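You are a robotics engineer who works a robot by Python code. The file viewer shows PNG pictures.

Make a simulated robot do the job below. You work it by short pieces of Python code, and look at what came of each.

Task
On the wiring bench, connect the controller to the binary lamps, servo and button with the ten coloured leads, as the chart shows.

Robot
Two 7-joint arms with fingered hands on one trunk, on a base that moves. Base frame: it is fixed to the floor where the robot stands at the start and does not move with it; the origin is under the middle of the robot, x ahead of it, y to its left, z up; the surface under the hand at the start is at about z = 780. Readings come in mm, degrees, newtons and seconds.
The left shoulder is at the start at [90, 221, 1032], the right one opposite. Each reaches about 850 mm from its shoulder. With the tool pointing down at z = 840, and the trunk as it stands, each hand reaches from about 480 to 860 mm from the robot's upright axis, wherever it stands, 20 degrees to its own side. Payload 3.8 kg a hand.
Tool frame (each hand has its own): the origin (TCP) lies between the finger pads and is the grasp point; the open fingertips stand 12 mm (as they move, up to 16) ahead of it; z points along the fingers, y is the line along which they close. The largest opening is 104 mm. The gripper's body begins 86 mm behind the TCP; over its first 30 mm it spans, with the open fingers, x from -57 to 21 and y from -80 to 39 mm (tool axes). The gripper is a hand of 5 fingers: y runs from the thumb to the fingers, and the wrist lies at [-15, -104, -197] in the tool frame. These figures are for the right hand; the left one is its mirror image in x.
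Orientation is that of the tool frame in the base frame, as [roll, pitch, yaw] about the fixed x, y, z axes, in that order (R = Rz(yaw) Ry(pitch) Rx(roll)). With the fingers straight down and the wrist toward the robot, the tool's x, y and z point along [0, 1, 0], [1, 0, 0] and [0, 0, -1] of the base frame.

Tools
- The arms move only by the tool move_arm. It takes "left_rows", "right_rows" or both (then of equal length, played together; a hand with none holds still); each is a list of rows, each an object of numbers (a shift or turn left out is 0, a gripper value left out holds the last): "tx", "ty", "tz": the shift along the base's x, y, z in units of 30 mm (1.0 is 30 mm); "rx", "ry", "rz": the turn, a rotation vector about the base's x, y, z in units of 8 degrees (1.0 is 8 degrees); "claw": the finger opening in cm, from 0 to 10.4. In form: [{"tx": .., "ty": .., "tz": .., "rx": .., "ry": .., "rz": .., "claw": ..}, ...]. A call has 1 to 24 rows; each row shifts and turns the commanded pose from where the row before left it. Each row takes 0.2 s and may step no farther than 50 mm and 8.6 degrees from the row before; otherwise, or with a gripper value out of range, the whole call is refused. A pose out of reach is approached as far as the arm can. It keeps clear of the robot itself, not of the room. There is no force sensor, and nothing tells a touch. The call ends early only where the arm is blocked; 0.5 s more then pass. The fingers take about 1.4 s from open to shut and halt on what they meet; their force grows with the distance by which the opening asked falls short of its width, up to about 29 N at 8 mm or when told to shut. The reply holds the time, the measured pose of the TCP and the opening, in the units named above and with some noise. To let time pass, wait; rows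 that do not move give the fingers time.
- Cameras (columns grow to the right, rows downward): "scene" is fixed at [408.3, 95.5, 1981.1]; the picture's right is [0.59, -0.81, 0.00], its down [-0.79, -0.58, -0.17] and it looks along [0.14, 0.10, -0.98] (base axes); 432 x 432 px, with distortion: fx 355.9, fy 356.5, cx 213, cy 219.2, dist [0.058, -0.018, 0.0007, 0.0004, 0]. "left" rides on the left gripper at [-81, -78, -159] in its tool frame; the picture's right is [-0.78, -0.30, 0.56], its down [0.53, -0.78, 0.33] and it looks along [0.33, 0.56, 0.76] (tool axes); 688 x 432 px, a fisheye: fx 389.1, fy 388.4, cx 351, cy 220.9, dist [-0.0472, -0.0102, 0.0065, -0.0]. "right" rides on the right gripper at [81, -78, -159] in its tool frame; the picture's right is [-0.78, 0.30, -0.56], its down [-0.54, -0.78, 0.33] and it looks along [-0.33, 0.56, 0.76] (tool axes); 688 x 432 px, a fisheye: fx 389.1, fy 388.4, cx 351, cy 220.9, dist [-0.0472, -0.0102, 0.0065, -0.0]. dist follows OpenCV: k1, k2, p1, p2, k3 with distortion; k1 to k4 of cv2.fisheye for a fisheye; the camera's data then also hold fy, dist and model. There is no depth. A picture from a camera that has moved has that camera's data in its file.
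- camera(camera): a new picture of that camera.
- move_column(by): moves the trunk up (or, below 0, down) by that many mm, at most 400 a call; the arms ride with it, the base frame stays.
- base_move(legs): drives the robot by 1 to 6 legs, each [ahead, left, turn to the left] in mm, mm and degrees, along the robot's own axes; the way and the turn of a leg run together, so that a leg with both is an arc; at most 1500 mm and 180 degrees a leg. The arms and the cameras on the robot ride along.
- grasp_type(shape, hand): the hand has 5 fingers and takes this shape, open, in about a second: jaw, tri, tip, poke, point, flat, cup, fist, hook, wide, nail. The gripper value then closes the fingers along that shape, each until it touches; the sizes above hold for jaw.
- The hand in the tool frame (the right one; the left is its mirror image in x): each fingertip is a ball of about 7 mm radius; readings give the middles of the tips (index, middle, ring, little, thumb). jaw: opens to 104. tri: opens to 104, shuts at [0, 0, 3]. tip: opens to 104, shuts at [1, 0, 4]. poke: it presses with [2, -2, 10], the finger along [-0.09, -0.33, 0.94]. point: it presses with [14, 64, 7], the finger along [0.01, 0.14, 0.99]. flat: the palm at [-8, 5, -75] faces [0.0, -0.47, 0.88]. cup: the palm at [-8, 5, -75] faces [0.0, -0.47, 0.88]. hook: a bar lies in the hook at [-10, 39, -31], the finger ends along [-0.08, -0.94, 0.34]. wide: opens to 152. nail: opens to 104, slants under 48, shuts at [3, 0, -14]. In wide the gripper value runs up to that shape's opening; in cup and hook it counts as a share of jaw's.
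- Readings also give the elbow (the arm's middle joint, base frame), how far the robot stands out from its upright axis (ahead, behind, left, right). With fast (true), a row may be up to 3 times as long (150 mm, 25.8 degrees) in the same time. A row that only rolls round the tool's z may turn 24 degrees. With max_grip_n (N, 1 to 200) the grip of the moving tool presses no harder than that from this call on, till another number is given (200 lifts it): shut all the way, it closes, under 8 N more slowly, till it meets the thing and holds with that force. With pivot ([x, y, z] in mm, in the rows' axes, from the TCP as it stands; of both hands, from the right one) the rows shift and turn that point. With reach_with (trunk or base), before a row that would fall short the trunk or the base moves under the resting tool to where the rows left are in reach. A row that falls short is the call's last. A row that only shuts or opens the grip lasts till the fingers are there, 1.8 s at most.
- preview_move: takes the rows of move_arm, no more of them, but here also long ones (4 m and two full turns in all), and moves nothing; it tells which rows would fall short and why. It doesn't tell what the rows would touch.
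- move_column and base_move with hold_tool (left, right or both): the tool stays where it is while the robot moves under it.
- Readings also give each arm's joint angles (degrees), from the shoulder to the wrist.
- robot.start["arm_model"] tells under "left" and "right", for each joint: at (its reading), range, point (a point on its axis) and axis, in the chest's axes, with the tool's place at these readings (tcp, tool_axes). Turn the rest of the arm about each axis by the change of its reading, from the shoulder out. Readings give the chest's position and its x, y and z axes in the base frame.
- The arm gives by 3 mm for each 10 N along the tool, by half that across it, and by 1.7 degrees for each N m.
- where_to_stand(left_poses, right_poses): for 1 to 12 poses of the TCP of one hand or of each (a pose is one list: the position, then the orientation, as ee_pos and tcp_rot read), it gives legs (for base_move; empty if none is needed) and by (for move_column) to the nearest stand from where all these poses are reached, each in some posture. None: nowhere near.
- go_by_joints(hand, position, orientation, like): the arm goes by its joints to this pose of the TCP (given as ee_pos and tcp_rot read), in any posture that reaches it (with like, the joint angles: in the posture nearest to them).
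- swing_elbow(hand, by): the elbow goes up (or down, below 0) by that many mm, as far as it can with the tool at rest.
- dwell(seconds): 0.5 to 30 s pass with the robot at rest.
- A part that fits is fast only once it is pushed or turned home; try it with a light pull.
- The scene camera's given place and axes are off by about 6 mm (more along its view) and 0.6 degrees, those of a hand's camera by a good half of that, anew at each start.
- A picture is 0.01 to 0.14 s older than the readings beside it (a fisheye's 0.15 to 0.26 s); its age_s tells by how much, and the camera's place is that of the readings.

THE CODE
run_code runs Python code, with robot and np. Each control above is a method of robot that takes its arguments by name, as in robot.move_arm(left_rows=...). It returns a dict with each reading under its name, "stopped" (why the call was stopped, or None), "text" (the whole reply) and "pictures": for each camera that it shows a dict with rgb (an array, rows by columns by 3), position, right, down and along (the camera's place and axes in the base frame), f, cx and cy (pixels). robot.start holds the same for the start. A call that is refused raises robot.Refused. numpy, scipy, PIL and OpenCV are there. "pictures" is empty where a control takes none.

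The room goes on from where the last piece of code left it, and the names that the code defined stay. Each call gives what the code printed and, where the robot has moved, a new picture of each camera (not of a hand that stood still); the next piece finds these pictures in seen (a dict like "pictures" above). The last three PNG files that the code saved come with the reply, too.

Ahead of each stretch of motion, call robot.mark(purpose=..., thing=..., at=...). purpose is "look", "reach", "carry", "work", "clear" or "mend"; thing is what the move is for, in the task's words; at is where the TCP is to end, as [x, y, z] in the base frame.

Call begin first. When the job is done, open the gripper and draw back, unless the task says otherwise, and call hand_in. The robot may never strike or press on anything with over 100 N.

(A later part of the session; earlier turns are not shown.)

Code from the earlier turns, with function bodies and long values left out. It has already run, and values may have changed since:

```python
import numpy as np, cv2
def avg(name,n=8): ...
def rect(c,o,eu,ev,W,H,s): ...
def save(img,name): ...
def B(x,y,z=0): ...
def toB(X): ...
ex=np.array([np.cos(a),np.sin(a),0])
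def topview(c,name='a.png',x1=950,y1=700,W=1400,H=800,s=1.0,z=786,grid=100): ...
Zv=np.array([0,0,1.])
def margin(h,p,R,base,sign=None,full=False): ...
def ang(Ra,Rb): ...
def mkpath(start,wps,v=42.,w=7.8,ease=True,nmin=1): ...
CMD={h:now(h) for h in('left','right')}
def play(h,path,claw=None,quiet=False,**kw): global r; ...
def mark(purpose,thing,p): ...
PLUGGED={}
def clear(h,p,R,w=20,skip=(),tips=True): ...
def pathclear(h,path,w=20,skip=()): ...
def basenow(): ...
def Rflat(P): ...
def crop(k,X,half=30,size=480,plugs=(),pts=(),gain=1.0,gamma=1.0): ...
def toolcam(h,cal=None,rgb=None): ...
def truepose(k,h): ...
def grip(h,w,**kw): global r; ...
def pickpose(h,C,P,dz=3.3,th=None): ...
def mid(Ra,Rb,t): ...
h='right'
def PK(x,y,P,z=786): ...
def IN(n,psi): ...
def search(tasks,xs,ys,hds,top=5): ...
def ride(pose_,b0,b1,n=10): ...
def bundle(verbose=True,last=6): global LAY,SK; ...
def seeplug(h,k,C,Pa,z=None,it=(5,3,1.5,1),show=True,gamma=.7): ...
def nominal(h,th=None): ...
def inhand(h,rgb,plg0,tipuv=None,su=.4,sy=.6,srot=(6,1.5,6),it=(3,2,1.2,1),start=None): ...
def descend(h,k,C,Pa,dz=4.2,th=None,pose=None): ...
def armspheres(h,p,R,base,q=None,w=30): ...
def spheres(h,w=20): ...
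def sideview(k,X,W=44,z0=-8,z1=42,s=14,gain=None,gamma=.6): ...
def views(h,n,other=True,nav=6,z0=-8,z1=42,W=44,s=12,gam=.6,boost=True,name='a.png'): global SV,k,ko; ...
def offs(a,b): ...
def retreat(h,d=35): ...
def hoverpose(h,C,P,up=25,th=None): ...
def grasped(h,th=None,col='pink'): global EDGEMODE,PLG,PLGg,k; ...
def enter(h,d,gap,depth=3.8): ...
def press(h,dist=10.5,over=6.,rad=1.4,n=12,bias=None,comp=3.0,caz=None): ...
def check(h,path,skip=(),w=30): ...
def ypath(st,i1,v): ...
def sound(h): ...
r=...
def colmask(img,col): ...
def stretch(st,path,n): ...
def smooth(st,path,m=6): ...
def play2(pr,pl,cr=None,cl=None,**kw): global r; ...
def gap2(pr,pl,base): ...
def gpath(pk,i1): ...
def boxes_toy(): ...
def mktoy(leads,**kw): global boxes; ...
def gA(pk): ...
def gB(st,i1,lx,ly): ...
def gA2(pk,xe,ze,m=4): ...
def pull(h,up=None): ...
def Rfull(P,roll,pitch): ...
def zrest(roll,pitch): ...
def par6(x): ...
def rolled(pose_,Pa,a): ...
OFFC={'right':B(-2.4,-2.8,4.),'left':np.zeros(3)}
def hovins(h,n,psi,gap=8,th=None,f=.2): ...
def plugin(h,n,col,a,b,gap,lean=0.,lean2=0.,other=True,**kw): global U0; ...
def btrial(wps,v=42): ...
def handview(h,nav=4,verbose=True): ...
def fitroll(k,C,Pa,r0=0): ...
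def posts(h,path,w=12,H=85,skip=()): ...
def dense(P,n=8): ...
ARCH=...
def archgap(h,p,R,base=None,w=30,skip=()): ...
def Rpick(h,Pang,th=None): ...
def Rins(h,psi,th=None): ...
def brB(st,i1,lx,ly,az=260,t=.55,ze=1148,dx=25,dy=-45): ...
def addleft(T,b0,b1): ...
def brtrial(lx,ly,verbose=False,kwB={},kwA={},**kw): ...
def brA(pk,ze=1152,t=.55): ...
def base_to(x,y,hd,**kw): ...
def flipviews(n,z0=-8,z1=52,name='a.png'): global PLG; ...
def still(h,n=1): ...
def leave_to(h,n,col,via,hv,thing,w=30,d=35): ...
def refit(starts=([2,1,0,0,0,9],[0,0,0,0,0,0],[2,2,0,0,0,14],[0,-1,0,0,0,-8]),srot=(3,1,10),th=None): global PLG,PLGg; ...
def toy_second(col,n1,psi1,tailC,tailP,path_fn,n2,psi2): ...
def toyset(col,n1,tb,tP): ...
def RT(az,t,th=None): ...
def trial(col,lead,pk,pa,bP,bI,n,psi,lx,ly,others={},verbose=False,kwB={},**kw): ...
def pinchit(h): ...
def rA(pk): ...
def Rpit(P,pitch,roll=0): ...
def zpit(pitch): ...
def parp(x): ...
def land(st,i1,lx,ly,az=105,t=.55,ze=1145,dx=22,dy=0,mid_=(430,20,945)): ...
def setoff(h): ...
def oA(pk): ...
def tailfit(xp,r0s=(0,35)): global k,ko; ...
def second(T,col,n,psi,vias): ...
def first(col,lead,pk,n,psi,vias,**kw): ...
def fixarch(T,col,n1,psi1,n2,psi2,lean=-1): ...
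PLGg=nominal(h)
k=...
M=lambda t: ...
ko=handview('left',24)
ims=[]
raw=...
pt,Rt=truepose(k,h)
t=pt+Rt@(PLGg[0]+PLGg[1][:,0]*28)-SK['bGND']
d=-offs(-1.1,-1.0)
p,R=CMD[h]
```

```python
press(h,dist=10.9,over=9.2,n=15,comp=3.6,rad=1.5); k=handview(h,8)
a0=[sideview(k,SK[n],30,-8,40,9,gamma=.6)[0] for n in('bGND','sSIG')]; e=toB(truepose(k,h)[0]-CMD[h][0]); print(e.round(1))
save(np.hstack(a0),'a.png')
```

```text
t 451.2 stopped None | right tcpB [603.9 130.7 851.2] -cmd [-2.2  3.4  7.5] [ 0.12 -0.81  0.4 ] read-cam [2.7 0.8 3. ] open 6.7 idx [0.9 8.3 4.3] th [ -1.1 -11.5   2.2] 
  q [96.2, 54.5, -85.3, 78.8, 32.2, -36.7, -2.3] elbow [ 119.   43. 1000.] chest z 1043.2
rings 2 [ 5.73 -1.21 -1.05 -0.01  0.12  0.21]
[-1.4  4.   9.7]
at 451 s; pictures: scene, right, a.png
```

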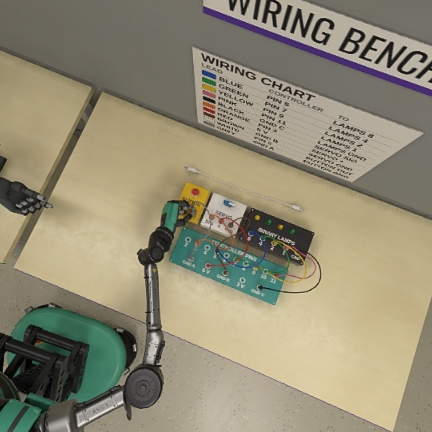

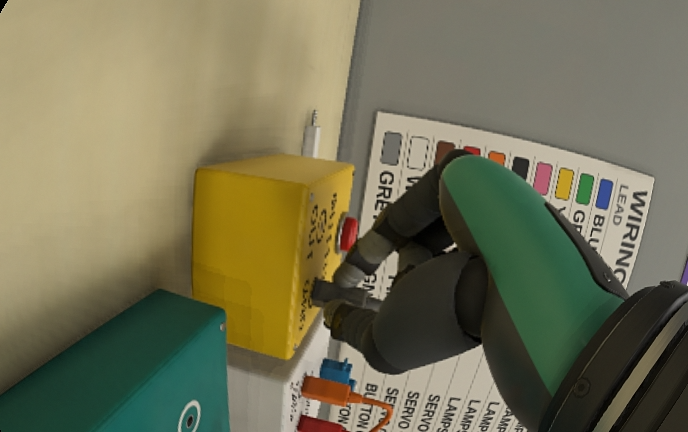

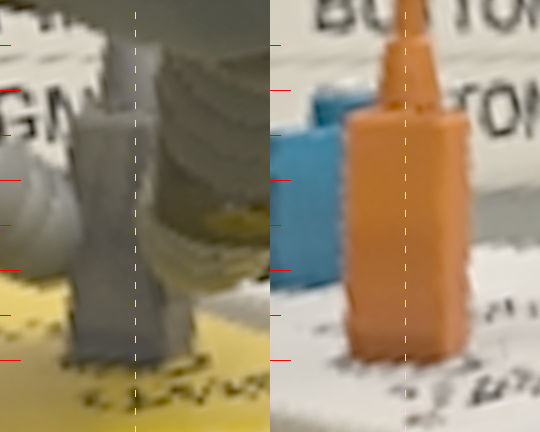

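```python
pull(h,up=13.3); k=handview(h,8)
save(np.hstack(a0+[sideview(k,SK[n],30,-8,40,9,gamma=.6)[0] for n in('bGND','sSIG')]),'a.png')
sc=avg('scene',10); topview(sc,'b.png',x1=880,y1=320,W=600,H=480,s=2.0)
ko=handview('left',12); im=rect(ko,B(780,70,1020),-ex,-Zv,400,240,3.0).copy()
for z in range(800,1020,20): cv2.putText(im,str(z),(2,int((1020-z)*3)+4),0,.4,(255,0,0),1)
for x in range(400,780,40): cv2.putText(im,str(x),(int((780-x)*3)-12,12),0,.4,(255,0,0),1)
save(im,'c.png')
```

```text
t 452.0 stopped None | right tcpB [605.8 130.4 855.9] -cmd [-0.8  0.9 -1.1] [0.11 0.04 0.21] read-cam [ 2.1  0.7 -0.4] open 6.7 idx [0.9 8.3 4.3] th [  2.1 -13.9   1.7] 
  q [97.0, 54.3, -85.2, 78.7, 34.0, -37.8, -3.9] elbow [ 117.   47. 1002.] chest z 1044.1
rings 2 [-1.24 -0.96  0.32 -0.01  0.02  0.14]
rings 0 [0. 0. 0. 0. 0. 0.]
at 452 s; pictures: scene, a.png, b.png, c.png
```

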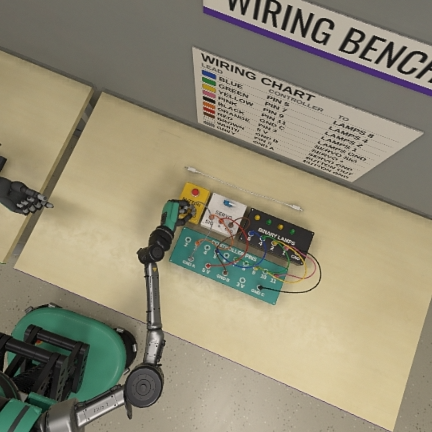

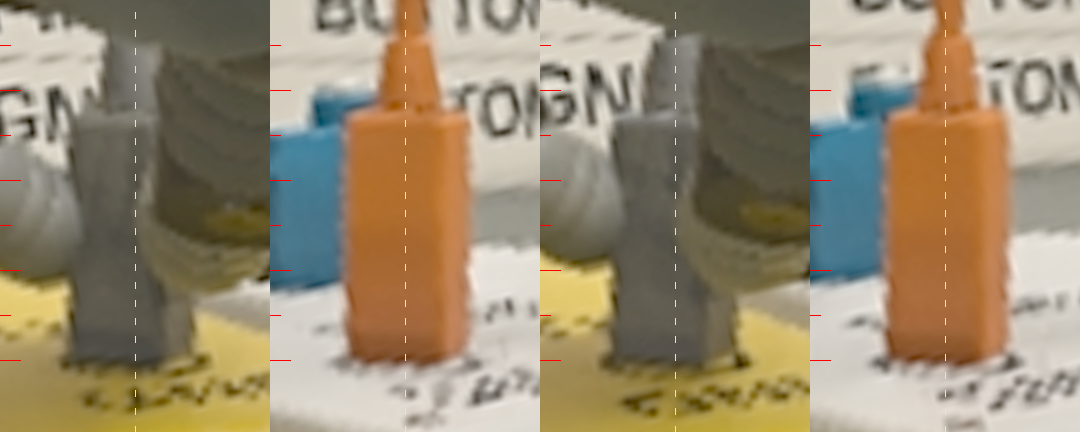

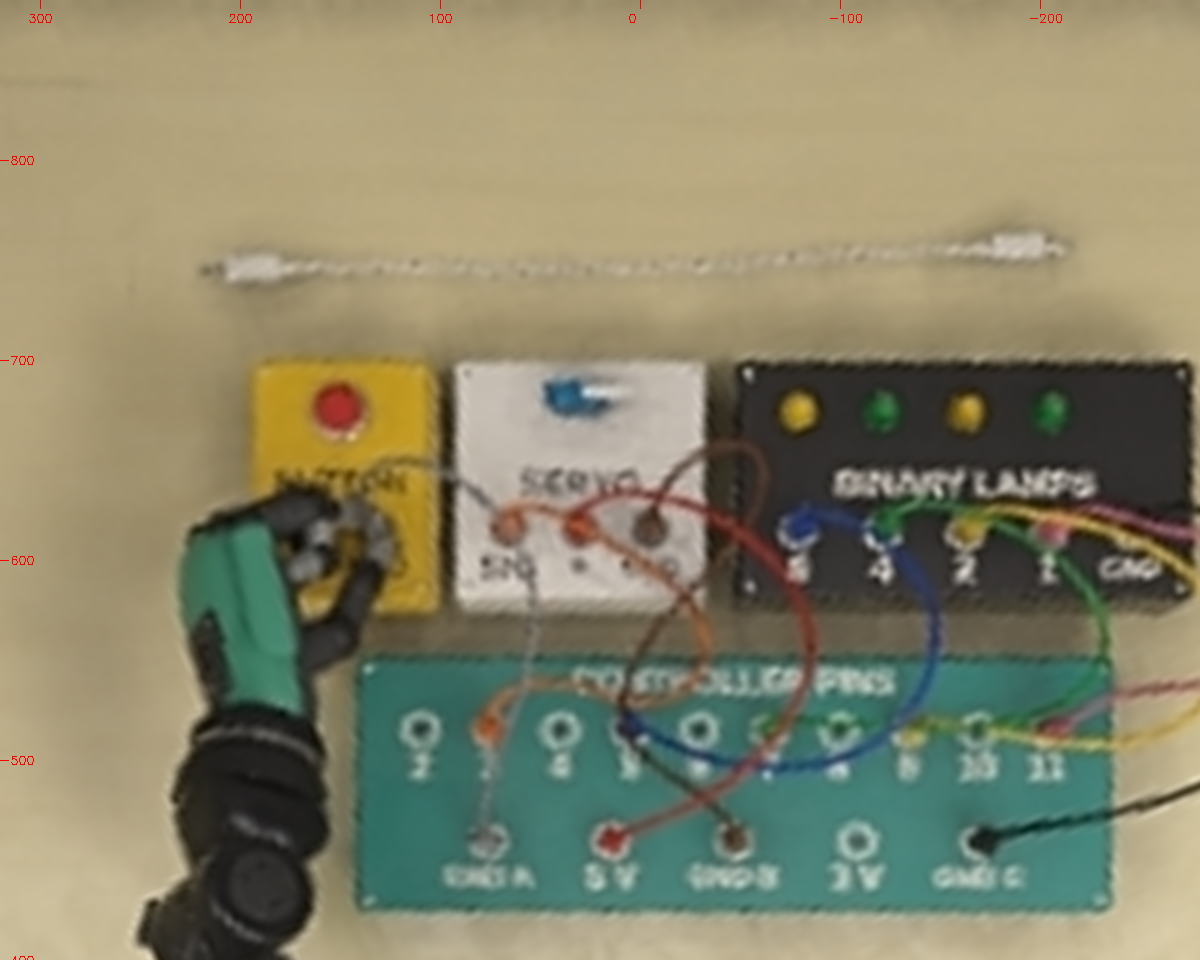

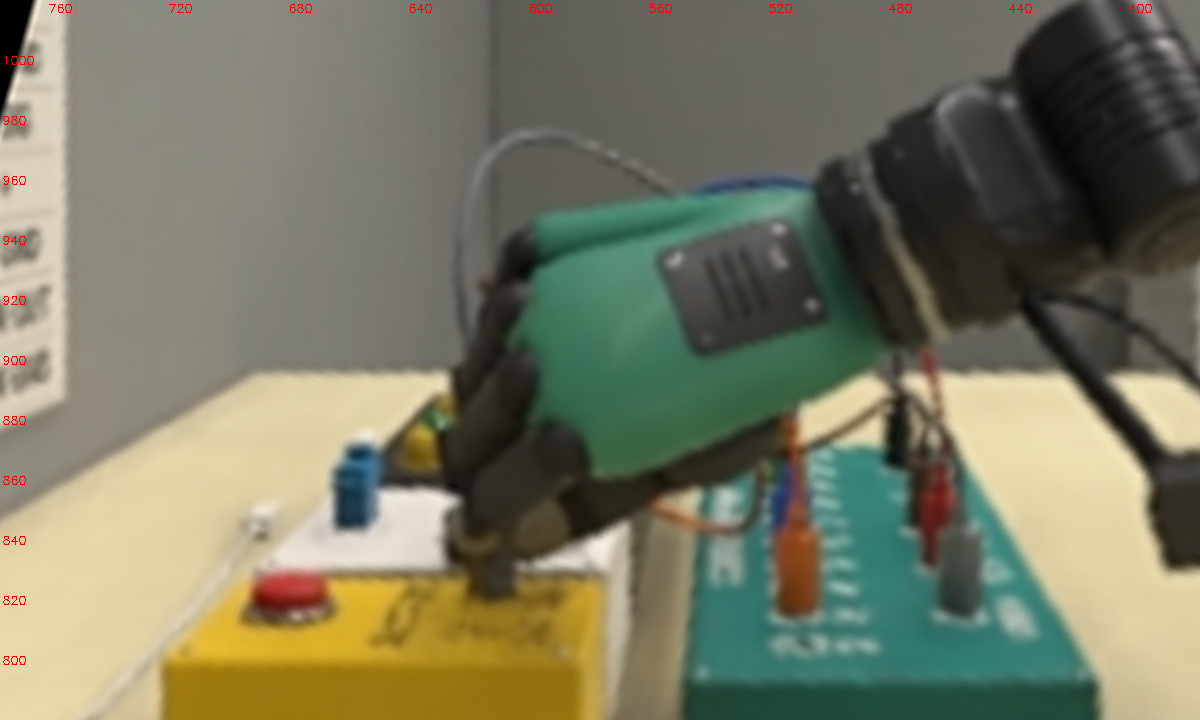

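```python
PLUGGED['bGND']='grey'; thw=27
ARCH['grey']=dense([[458,75,850],[465,72,890],[490,65,925],[530,55,950],[570,52,970],[600,65,976],[620,90,960],[622,112,925],[610,125,890],[606,127,870]])
Cw=B(746,194,786); pkw=pickpose(h,Cw,90,4.2,thw); print(clear(h,*pkw,30))
TH=thw
tasks={'pick':(h,pkw),'up':(h,(B(748,225,1000),RT(95,.3))),'up2':(h,(B(725,285,1135),RT(115,.5))),'back':(h,(B(490,340,1155),RT(125,.55)))}
search(tasks,[-70,-40],[180,240,300,360],[12,18,24],top=8)
tasks={'land':(h,(B(275,310,1145),RT(120,.55))),'bOUT':(h,IN('bOUT',130))}; TH=36; tasks.update({'tail':(h,PK(345,260,150)),'2':(h,IN('2',132))})
search(tasks,[-230,-200,-170],[340,380,420],[-3,3,8],top=6)
for b in[(-40,240,18),(-40,300,18),(-40,180,24)]:
    m,q,el=margin(h,*pkw,b,-1,True); print(b,int(m),toB(el).round(),archgap(h,*pkw,b))
```

```text
[(2.5, 'table', 5), (8.9, 'knob', 21), (14.5, 'btn', 8)]
['pick', 'up', 'up2', 'back']
(19, (-70, 360, 24), [62, 42, 31, 19])
(19, (-40, 360, 12), [61, 43, 33, 19])
(19, (-40, 360, 24), [68, 39, 27, 19])
(17, (-70, 360, 18), [56, 43, 28, 17])
(17, (-40, 240, 18), [70, 42, 18, 17])
(17, (-40, 300, 18), [70, 41, 32, 17])
(16, (-40, 360, 18), [68, 41, 31, 16])
(15, (-40, 240, 24), [64, 39, 30, 15])
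['land', 'bOUT', 'tail', '2']
(23, (-230, 380, -3), [23, 41, 36, 57])
(23, (-230, 420, -3), [23, 46, 34, 57])
(22, (-230, 340, -3), [22, 36, 39, 57])
(21, (-200, 380, -3), [21, 48, 39, 48])
(21, (-200, 420, -3), [21, 53, 37, 49])
(20, (-230, 420, 3), [20, 58, 35, 51])
(-40, 240, 18) 70 [362. -87. 974.] [(-27, 'grey', 23), (19, 'red', 29)]
(-40, 300, 18) 70 [346. -56. 987.] [(-28, 'grey', 32), (29, 'orange', 23)]
(-40, 180, 24) 66 [ 388. -122.  988.] [(-27, 'grey', 23), (9, 'blue', 29)]
at 452 s; pictures: none, as the robot has not moved
```

```python
bJ=(-45,300,18); b0=basenow(); hv=hoverpose(h,Cw,90,26,thw); rt=retreat(h)
pre=ride((B(735,275,935),hv[1]),bJ,b0)[-1]; pre=(pre[0],mid(rt[1],pre[1],.45)); pr=mkpath(CMD[h],[rt,pre]); rr=ride(pre,b0,bJ)
print(toB(pre[0]).round(),[archgap(h,p,R)[0][0] for p,R in pr],[archgap(h,p,R,tuple(np.array(b0)+(np.array(bJ)-b0)*(lambda t:t*t*(3-2*t))((i+1)/10)))[0][0] for i,(p,R) in enumerate(rr)],pathclear(h,rr,30))
if check(h,pr,skip=('bGND',)):
    mark('clear','grey lead, plug in socket BUTTON GND',rt[0]); grip(h,30); mark('reach','white lead',pkw[0])
    if play(h,pr):
        base_to(*bJ); topview(avg('scene',8),'b.png',x1=880,y1=420,W=600,H=480,s=2.0)
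        ko=handview('left',12); im=rect(ko,B(780,70,1020),-ex,-Zv,400,240,3.0).copy()
        for z in range(800,1020,20): cv2.putText(im,str(z),(2,int((1020-z)*3)+4),0,.4,(255,0,0),1)
        for x in range(400,780,40): cv2.putText(im,str(x),(int((780-x)*3)-12,12),0,.4,(255,0,0),1)
        save(im,'c.png')
```

```text
[560. 243. 935.] [16, 36, 56, 76, 94, 111, 119, 120] [119, 118, 116, 117, 123, 134, 136, 121, 110, 107] (99.4, 'btn', 5, 1)
rows 8 clear (24.2, 'btn', 5, 0) other arm 183 margin 55
every row is in reach
t 453.8 stopped None | right tcpB [606.3 129.2 856.5] -cmd [-0.3 -0.2 -0.5] [ 0.08 -0.14  0.12] read-cam [1.3 1.7 1.3] open 32.7 idx [ 0.3 21.6  3.9] th [  0.  -23.2   3.3] 
  q [97.0, 54.3, -85.2, 78.7, 33.9, -37.8, -3.9] elbow [ 120.   45. 1002.] chest z 1044.3
t 455.9 stopped None | right tcpB [559.2 241.7 935.3] -cmd [-1.3 -1.   0.3] [ 0.15 -0.05  0.07] read-cam [1.  1.6 0.9] open 32.5 idx [ 0.3 21.6  3.9] th [  0.  -23.2   3.3] 
  q [104.3, 48.1, -75.5, 84.4, 52.3, -63.6, 23.8] elbow [ 144.   69. 1031.] chest z 1044.0
base [-44.  303.6  18.3] None 458.2
rings 0 [0. 0. 0. 0. 0. 0.]
at 458 s; pictures: scene, right, left, b.png, c.png
```

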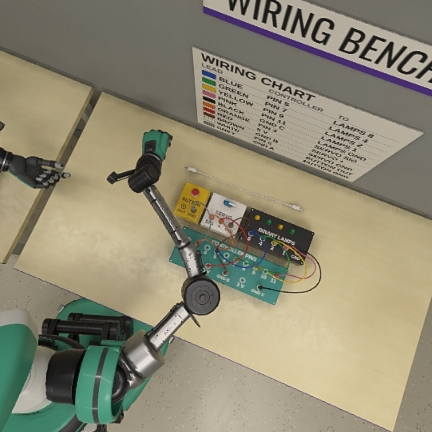

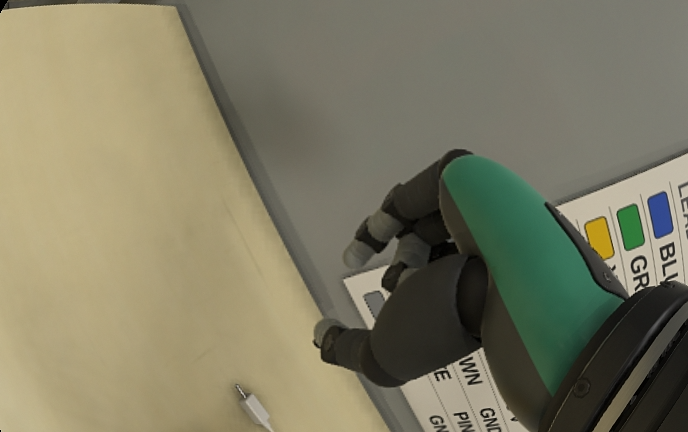

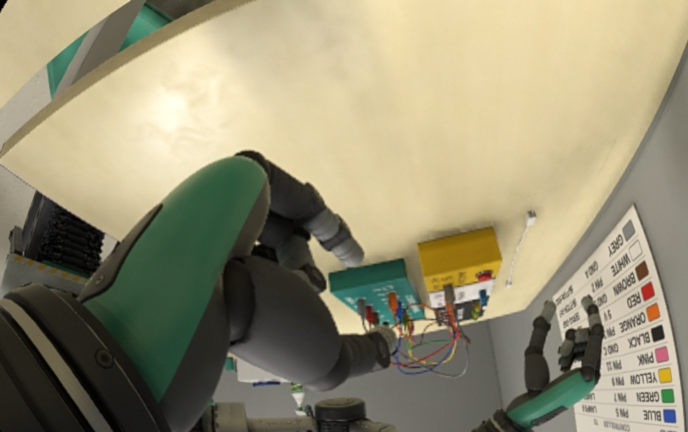

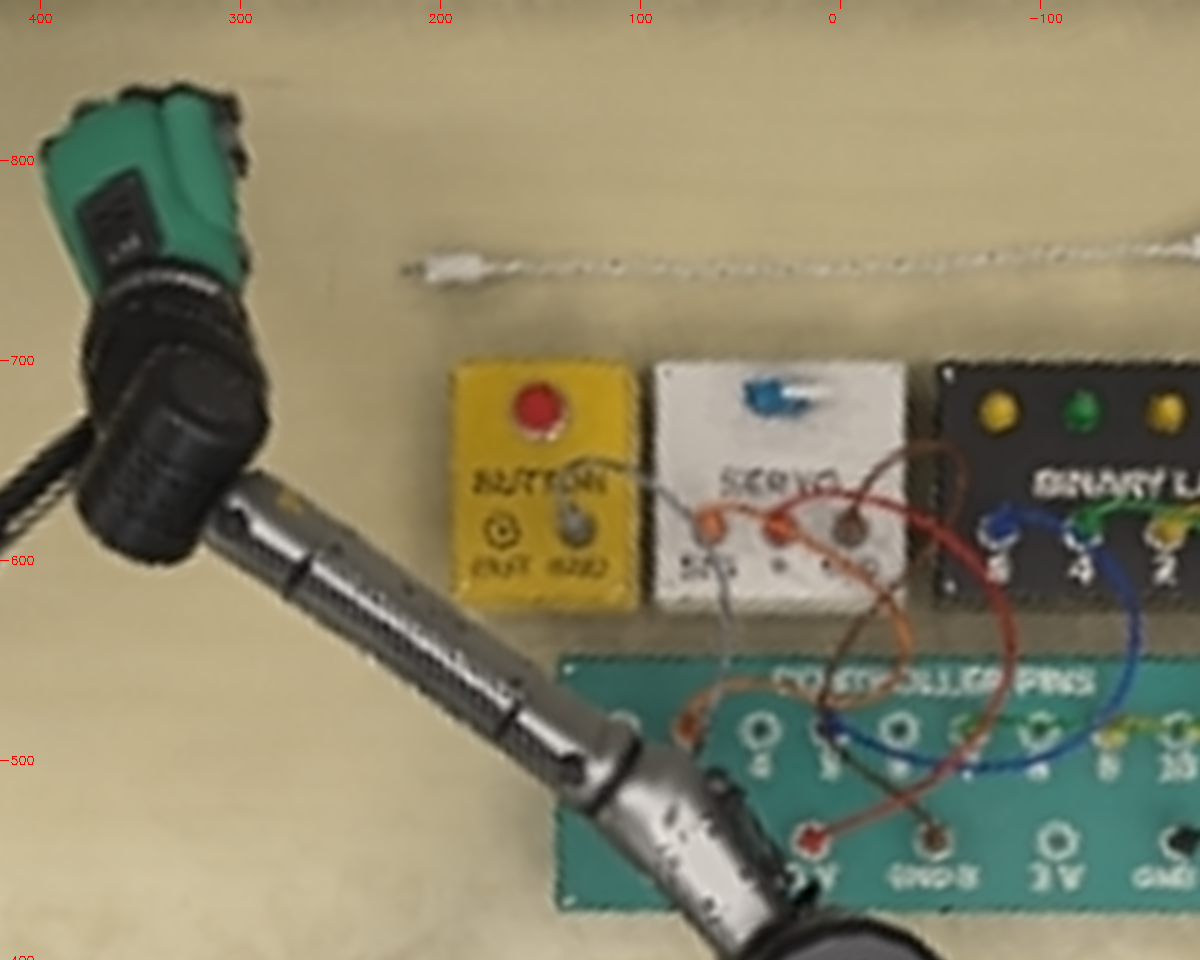

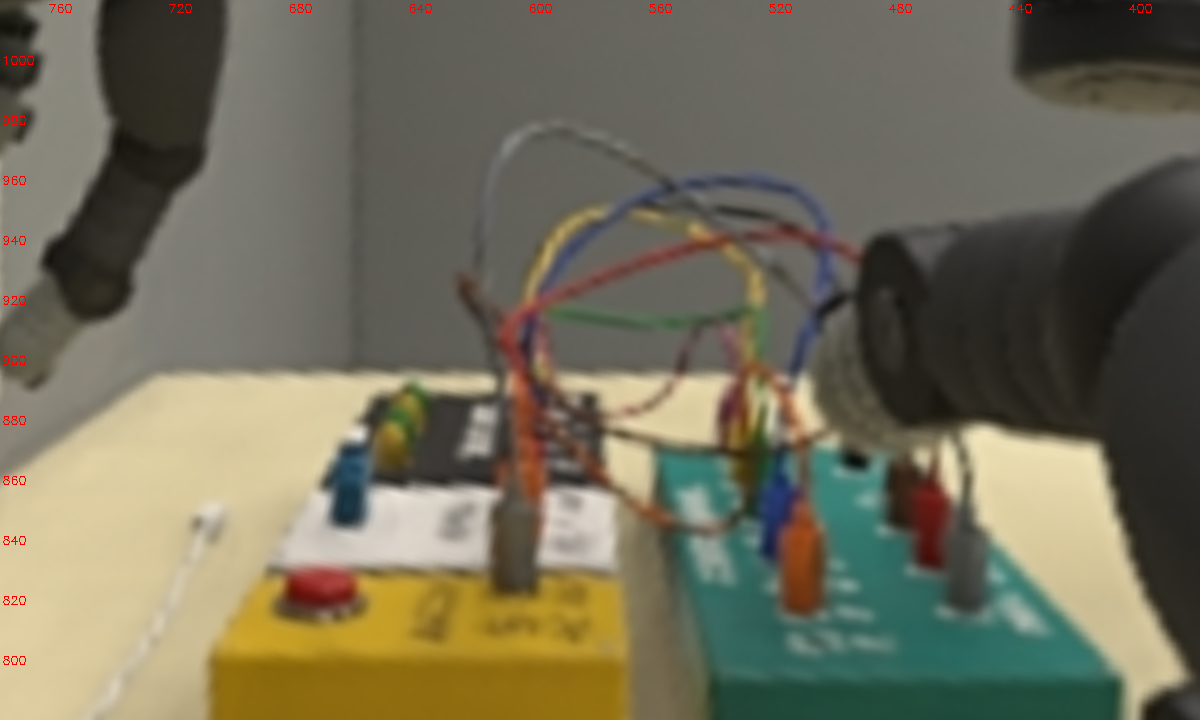

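```python
import inspect
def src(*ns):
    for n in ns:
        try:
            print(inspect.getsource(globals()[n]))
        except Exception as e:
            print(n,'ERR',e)
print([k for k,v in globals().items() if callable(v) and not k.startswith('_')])
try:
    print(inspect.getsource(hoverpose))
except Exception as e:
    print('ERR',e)
```

```text
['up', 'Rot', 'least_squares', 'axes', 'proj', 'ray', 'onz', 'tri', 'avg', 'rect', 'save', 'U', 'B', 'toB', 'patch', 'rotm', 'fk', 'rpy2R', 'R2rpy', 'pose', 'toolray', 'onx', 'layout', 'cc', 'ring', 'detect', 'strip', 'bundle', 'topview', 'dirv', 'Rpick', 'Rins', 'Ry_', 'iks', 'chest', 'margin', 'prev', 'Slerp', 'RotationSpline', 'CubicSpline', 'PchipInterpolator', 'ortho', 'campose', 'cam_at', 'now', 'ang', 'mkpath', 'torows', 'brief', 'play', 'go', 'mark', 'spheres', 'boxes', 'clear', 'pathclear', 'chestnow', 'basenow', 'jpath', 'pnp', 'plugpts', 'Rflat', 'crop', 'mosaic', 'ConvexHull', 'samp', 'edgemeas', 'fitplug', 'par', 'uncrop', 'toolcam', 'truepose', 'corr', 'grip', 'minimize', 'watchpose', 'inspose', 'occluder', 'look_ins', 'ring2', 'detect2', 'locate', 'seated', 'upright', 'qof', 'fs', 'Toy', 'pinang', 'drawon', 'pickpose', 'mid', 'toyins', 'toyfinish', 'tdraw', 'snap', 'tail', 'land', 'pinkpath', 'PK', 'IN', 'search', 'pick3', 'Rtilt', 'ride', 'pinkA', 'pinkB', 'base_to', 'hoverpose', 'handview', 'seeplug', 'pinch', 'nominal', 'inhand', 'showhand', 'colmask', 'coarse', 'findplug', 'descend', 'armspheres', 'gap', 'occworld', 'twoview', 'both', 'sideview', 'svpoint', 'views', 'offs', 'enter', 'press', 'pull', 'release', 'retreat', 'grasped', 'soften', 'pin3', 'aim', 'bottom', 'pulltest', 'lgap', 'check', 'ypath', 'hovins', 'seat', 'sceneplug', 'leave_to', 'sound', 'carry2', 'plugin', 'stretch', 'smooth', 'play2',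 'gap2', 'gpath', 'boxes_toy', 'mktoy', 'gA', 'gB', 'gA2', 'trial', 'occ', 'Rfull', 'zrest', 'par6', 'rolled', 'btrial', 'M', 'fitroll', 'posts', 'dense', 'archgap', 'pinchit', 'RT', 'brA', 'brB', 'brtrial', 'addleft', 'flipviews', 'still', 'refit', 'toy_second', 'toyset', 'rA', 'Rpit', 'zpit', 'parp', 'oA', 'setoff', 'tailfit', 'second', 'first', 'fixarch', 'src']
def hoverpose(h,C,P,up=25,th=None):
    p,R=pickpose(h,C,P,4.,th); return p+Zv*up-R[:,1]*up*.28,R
at 458 s; pictures: none, as the robot has not moved
```

```python
ks=avg('scene',8)
import inspect; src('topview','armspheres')
topview(ks,'a.png')
kl=avg('left',4); kr=avg('right',4)
save(np.vstack([kl['rgb'],kr['rgb']]),'b.png')
print(toB(CMD[h][0]),toB(hv[0]),basenow(),toB(Cw),thw,ang(CMD[h][1],hv[1]))
print(r['right_joint angles'],r['left_joint angles'])
```

```text
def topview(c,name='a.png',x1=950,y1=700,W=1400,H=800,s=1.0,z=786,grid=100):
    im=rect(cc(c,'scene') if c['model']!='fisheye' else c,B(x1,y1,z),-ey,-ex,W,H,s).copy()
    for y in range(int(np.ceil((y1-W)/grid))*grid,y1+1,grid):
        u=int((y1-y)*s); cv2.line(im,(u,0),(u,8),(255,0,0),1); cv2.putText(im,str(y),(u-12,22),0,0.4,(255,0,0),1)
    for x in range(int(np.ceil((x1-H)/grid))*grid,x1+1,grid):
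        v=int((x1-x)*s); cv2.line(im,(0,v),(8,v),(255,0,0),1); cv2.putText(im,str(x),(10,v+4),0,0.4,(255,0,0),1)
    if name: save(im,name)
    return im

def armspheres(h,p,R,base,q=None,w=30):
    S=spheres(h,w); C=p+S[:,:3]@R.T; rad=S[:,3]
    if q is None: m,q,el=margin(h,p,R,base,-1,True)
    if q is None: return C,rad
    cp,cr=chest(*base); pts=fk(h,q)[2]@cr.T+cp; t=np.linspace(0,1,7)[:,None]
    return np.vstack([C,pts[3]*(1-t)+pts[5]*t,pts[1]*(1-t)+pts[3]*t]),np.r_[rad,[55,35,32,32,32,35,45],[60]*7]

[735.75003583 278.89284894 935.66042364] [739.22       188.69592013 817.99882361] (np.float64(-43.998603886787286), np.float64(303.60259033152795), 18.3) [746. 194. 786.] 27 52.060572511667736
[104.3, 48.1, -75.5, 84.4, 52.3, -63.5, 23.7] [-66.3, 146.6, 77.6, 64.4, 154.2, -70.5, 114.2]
at 458 s; pictures: a.png, b.png
```

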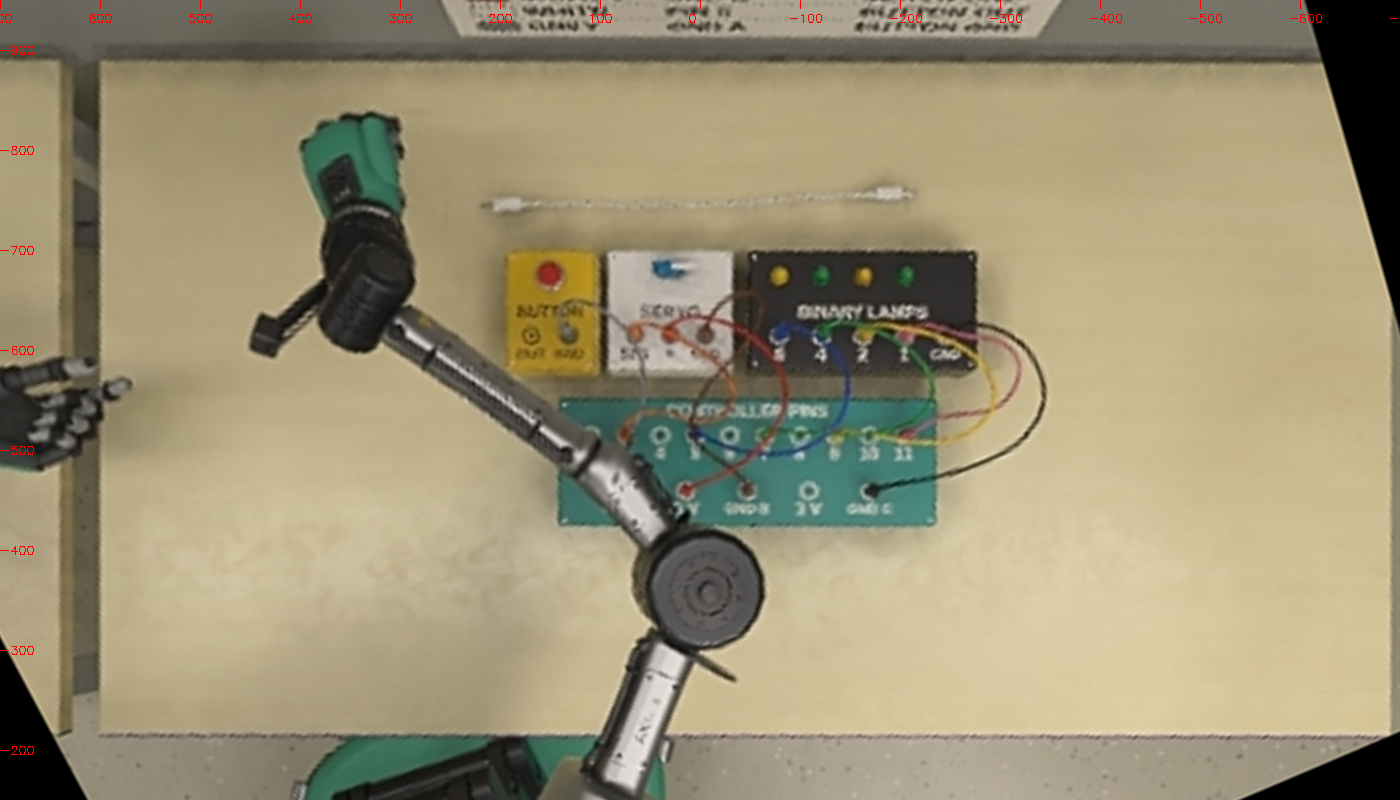

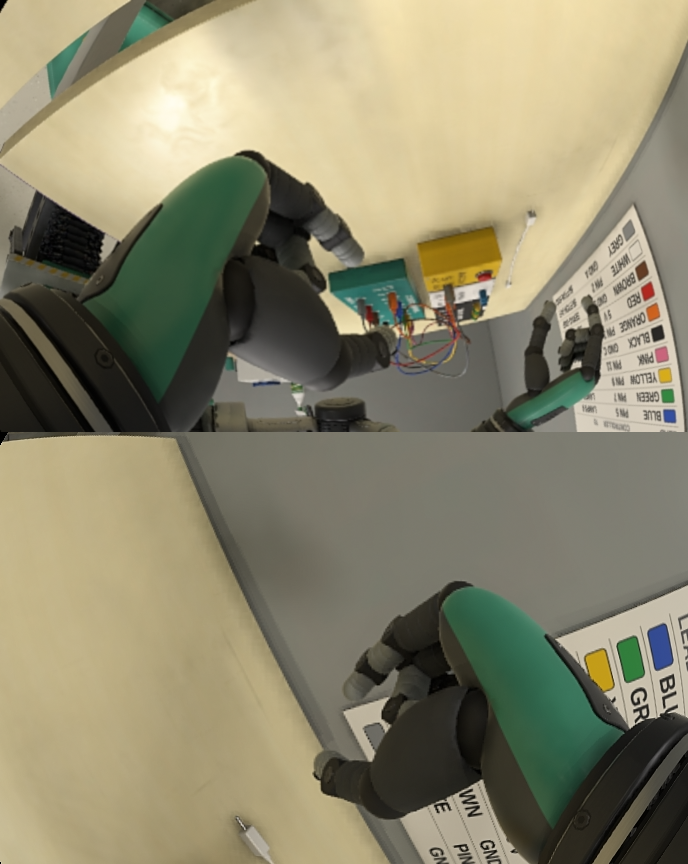

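```python
st=CMD[h]
for via in ([(B(738,245,880),.75)],[(B(738,240,868),.8)],[(B(738,232,880),.75)]):
    path=mkpath(st,[(p,mid(st[1],hv[1],t)) for p,t in via]+[hv])
    print([ (toB(p).round().astype(int).tolist(),archgap(h,p,R)[0],clear(h,p,R,30)[0]) for p,R in path])
    print(check(h,path))
print(clear(h,*pkw,30), archgap(h,*pkw))
S=spheres(h,30); print(len(S))
Cs,rad=armspheres(h,*pkw,basenow()); print(np.c_[toB(Cs),rad].round().astype(int).tolist())
```

```text
[([736, 279, 935], (109, 'red', 40), (110.3, 'wall', 13)), ([736, 276, 930], (111, 'red', 40), (108.2, 'wall', 13)), ([737, 271, 922], (99, 'red', 40), (106.6, 'wall', 13)), ([737, 264, 910], (91, 'grey', 30), (96.4, 'btn', 5)), ([738, 255, 896], (80, 'grey', 30), (83.0, 'btn', 5)), ([738, 245, 880], (58, 'grey', 31), (68.4, 'btn', 5)), ([739, 223, 854], (23, 'grey', 32), (40.5, 'btn', 6)), ([739, 197, 826], (-12, 'grey', 32), (17.5, 'btn', 6)), ([739, 189, 818], (-22, 'grey', 32), (13.9, 'btn', 7))]
rows 9 clear (13.9, 'btn', 7, 8) other arm 185 margin 55
every row is in reach
True
[([736, 279, 935], (109, 'red', 40), (110.3, 'wall', 13)), ([736, 276, 930], (111, 'red', 40), (108.3, 'wall', 13)), ([736, 271, 920], (99, 'grey', 30), (106.3, 'btn', 5)), ([737, 264, 907], (89, 'grey', 30), (94.3, 'btn', 5)), ([737, 255, 891], (77, 'grey', 31), (80.1, 'btn', 5)), ([738, 244, 875], (55, 'grey', 31), (64.9, 'btn', 5)), ([738, 225, 852], (23, 'grey', 32), (40.5, 'btn', 6)), ([739, 197, 826], (-13, 'grey', 32), (17.4, 'btn', 7)), ([739, 189, 818], (-22, 'grey', 32), (13.9, 'btn', 7))]
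rows 9 clear (13.9, 'btn', 7, 8) other arm 184 margin 55
every row is in reach
True
[([736, 278, 935], (109, 'red', 40), (110.3, 'wall', 13)), ([736, 274, 931], (112, 'red', 40), (108.3, 'wall', 13)), ([737, 267, 923], (100, 'grey', 30), (105.7, 'btn', 5)), ([737, 258, 911], (92, 'grey', 30), (93.0, 'btn', 5)), ([737, 246, 898], (79, 'grey', 31), (77.8, 'btn', 5)), ([738, 234, 882], (57, 'grey', 31), (61.4, 'btn', 5)), ([738, 216, 858], (24, 'grey', 32), (38.1, 'btn', 5)), ([739, 195, 827], (-12, 'grey', 32), (17.4, 'btn', 6)), ([739, 189, 818], (-22, 'grey', 32), (13.9, 'btn', 7))]
rows 9 clear (13.9, 'btn', 7, 8) other arm 185 margin 55
every row is in reach
True
[(2.5, 'table', 5), (8.9, 'knob', 21), (14.5, 'btn', 8)] [(-28, 'grey', 32), (29, 'orange', 23)]
27
[[769, 191, 790, 7], [775, 185, 804, 8], [783, 180, 819, 9], [785, 172, 840, 10], [780, 164, 860, 14], [725, 190, 790, 7], [722, 182, 805, 9], [719, 175, 819, 11], [718, 167, 835, 15], [722, 159, 855, 19], [724, 151, 874, 22], [783, 168, 810, 8], [758, 171, 805, 8], [780, 151, 805, 8], [755, 153, 805, 8], [773, 133, 807, 8], [750, 136, 809, 7], [762, 115, 835, 12], [772, 132, 842, 14], [777, 148, 850, 14], [747, 130, 869, 36], [712, 123, 888, 40], [676, 106, 922, 45], [643, 86, 961, 48], [612, 69, 995, 35], [662, 188, 980, 22], [667, 154, 960, 12], [343, -51, 989, 55], [393, -28, 984, 35], [443, -5, 979, 32], [493, 17, 975, 32], [543, 40, 970, 32], [592, 63, 966, 35], [642, 86, 961, 45], [110, 122, 1033, 60], [149, 93, 1025, 60], [188, 64, 1018, 60], [227, 35, 1011, 60], [266, 7, 1003, 60], [305, -22, 996, 60], [343, -51, 989, 60]]
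at 458 s; pictures: scene
```

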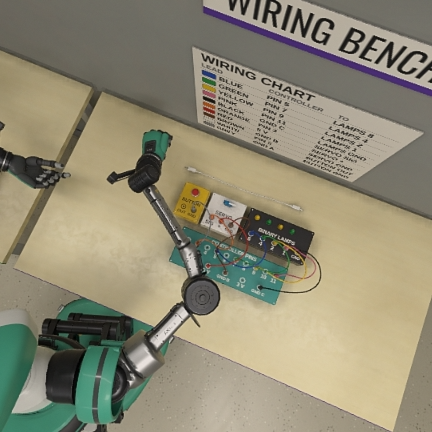

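```python
st=CMD[h]
path=mkpath(st,[(B(738,240,868),mid(st[1],hv[1],.8)),hv])
mark('reach','white lead',pkw[0])
ok=play(h,path+[path[-1]],claw=30)
setoff(h); k=handview(h,6)
EDGEMODE='chroma'
save(crop(k,Cw,45,640,gamma=1.0),'b.png')
print(toB(OFFC[h]))
```

```text
t 460.8 stopped None | right tcpB [739.  187.5 817.7] -cmd [-0.2 -1.2 -0.3] [-0.12  0.16  0.1 ] read-cam [1.9 0.5 1.3] open 32.5 idx [ 0.3 21.6  3.9] th [  0.  -23.2   3.3] 
  q [84.8, 60.3, -65.6, 75.0, 79.1, -48.0, 39.2] elbow [335. -57. 979.] chest z 1042.7
rings 0 [0. 0. 0. 0. 0. 0.]
[ 0.12784715 -1.06557844  0.15367937]
at 461 s; pictures: scene, right, b.png
```

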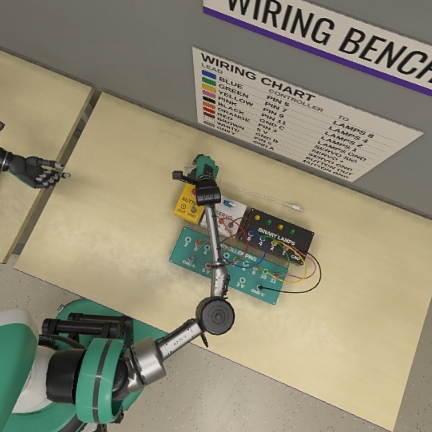

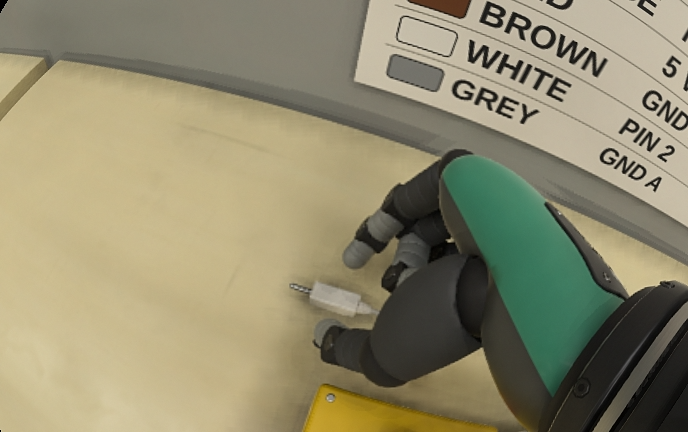

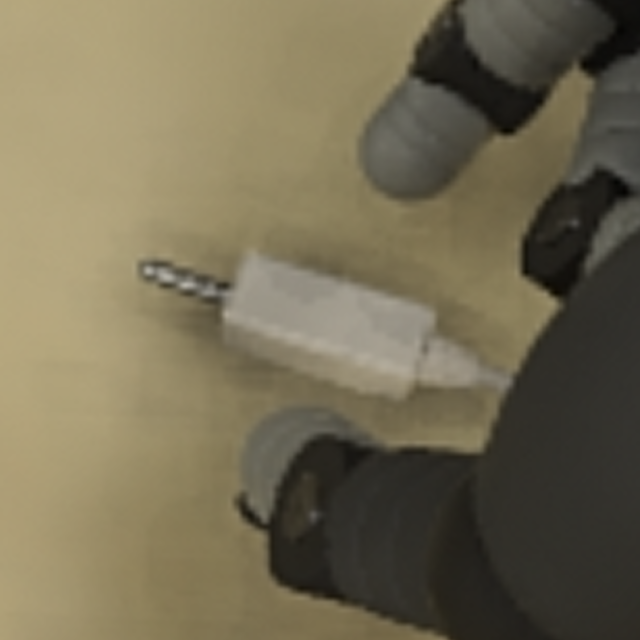

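```python
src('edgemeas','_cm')
EDGEMODE='rgb'
C1,P1=seeplug(h,k,Cw,90,it=(4,2.5,1.5,1,1),gamma=1.0,show=False)
EDGEMODE='chroma'
C,Pa=seeplug(h,k,Cw,90,it=(4,2.5,1.5,1,1),gamma=1.0,show=False)
save(np.hstack([crop(k,C1,32,600,plugs=[(C1,Rflat(P1))],gamma=1.),crop(k,C,32,600,plugs=[(C,Rflat(Pa))],gamma=1.)]),'a.png')
```

```text
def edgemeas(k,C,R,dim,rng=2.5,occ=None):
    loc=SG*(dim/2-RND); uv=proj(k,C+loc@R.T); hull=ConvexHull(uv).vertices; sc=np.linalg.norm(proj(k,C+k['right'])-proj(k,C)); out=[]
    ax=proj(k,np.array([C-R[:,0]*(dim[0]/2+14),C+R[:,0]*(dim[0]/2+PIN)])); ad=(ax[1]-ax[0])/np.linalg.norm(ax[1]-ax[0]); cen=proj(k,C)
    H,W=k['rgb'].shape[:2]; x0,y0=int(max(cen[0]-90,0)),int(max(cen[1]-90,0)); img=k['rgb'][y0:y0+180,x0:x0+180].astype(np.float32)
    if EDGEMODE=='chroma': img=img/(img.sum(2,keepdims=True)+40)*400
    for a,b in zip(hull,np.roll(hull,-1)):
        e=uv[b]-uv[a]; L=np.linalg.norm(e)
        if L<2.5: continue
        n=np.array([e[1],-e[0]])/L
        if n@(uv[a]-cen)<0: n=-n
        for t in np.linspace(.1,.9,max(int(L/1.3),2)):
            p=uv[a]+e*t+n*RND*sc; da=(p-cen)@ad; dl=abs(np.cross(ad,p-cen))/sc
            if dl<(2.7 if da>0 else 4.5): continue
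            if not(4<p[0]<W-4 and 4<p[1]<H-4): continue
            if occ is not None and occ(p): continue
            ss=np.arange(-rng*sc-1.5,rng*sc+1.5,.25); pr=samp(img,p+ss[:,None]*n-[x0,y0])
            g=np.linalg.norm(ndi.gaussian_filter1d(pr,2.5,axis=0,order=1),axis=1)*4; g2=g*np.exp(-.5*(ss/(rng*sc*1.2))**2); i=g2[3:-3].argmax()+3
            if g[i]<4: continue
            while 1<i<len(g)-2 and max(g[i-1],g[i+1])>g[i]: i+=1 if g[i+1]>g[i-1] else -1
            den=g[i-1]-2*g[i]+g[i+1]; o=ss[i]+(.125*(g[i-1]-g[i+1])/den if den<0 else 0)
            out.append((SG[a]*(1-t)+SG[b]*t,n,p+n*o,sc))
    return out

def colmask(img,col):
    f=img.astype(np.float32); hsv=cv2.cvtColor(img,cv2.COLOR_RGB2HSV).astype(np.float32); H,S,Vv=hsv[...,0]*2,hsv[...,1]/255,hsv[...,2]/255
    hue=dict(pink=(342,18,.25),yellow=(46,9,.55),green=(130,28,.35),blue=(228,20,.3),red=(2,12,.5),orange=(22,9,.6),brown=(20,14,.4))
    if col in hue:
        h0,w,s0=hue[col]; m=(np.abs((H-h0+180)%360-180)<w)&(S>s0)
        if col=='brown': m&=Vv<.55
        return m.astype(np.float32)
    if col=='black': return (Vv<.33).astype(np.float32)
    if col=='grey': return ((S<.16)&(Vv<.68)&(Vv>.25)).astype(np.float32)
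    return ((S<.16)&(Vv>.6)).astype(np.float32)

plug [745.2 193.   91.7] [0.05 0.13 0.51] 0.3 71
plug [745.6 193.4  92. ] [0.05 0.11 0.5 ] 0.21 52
at 461 s; pictures: a.png
```

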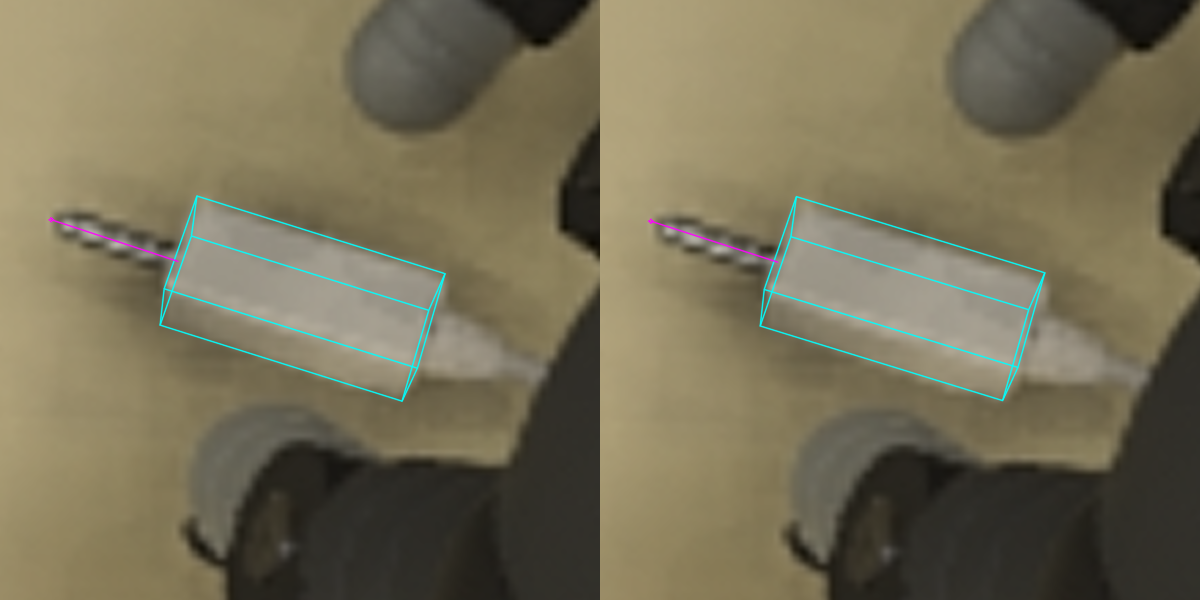

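```python
C=(C+C1)/2; Pa=91.8
pq=pickpose(h,C,Pa+1.0,4.0,thw); print(clear(h,*pq,30))
descend(h,k,C,Pa+1.0,dz=4.0,th=thw)
pinchit(h); grasped(h,thw,'white'); sound(h)
```

```text
[(2.3, 'table', 5), (11.0, 'knob', 21), (15.3, 'btn', 8)]
t 462.3 stopped None | right tcpB [744.5 188.  791.9] -cmd [-1.8 -1.1 -0.2] [-0.19  0.19 -0.06] read-cam [ 2.8 -0.9  0.6] open 31.9 idx [ 0.3 21.6  3.9] th [  0.  -23.2   3.3] 
  q [82.4, 57.8, -64.9, 70.0, 82.6, -45.6, 31.8] elbow [343. -48. 969.] chest z 1042.7
t 463.9 stopped None | right tcpB [744.8 188.  791.5] -cmd [-1.4 -1.1 -0.5] [-0.18  0.17 -0.07] read-cam [ 2.7 -0.9  0.7] open 12.7 idx [ 3.4 10.1  3.3] th [  0.3 -11.8   1.2] 
  q [82.4, 57.7, -64.9, 70.0, 82.6, -45.5, 31.7] elbow [343. -48. 969.] chest z 1042.7
rings 0 [0. 0. 0. 0. 0. 0.]
inhand [ 0.5 -0.7  0.   0.3 -0.  13.6] res 0.13 25
plug [745.5 193.9 786.1] tips z 790.7 791.1
sound True [ 3.1 21.9  2.1]
at 464 s; pictures: scene, right, a.png
```

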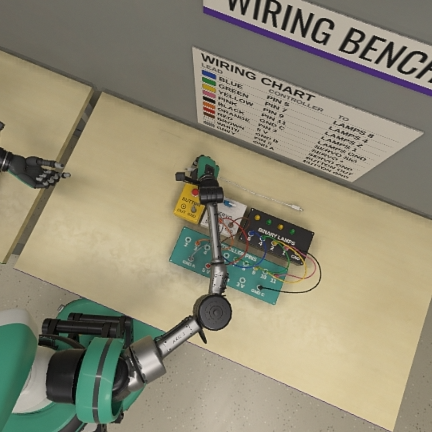

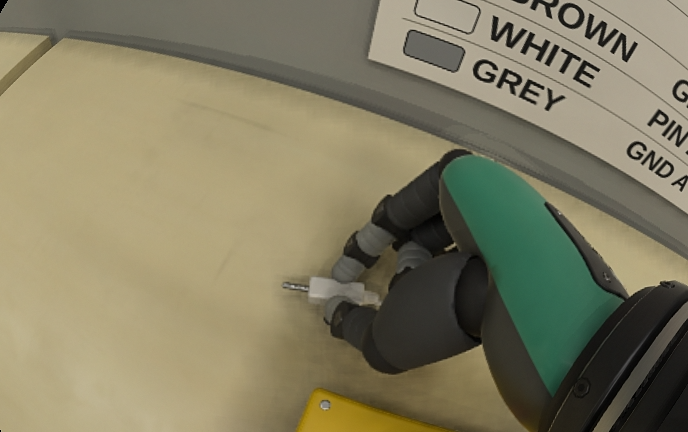

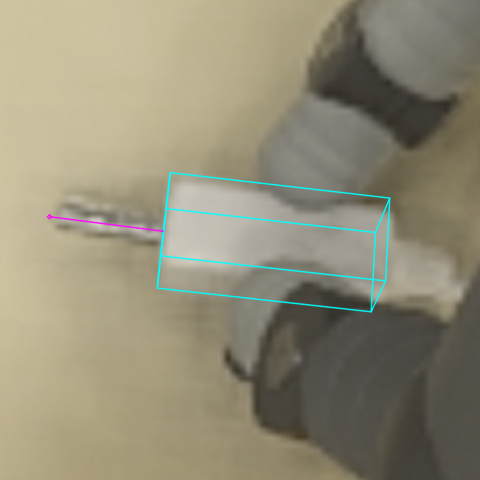

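```python
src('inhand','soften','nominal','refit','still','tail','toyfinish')
kt=toolcam(h,rgb=k['rgb'])
ims=[]
for md in('rgb','chroma'):
    EDGEMODE=md
    Q=inhand(h,k['rgb'],nominal(h,thw),srot=(3,1,12))
    ims.append(crop(kt,Q[0]+Q[1][:,0]*4,26,520,plugs=[Q],gamma=1.))
ims.append(crop(kt,Q[0]+Q[1][:,0]*4,26,520,gamma=1.))
save(np.hstack(ims),'a.png')
```

```text
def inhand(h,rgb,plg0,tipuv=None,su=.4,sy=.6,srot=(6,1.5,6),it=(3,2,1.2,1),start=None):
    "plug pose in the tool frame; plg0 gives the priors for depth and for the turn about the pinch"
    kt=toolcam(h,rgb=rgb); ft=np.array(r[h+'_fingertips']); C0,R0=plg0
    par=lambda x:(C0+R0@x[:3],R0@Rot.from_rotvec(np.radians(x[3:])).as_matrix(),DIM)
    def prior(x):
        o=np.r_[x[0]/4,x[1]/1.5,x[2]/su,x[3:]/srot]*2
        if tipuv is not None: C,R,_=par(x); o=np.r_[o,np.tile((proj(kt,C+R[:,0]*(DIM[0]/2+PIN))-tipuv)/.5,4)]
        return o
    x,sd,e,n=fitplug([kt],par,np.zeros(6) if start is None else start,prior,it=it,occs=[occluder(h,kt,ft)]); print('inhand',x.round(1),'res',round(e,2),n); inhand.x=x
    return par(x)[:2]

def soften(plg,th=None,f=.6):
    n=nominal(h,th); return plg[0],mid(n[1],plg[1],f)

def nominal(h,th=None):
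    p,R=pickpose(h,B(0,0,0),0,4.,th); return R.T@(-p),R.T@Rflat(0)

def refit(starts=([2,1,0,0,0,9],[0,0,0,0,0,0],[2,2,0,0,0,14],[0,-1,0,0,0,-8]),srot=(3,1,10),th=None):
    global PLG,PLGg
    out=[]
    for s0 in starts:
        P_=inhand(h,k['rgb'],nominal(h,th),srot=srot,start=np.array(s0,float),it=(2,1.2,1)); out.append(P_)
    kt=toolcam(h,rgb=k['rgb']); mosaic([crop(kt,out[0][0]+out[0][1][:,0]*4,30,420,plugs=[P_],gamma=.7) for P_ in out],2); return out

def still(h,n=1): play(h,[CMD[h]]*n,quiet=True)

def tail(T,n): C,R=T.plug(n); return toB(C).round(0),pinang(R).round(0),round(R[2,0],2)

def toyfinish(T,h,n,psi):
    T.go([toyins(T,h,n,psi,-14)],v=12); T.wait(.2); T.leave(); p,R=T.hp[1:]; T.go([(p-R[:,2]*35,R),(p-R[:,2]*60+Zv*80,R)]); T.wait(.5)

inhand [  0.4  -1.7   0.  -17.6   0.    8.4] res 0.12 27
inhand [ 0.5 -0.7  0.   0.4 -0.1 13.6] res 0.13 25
at 464 s; pictures: a.png
```

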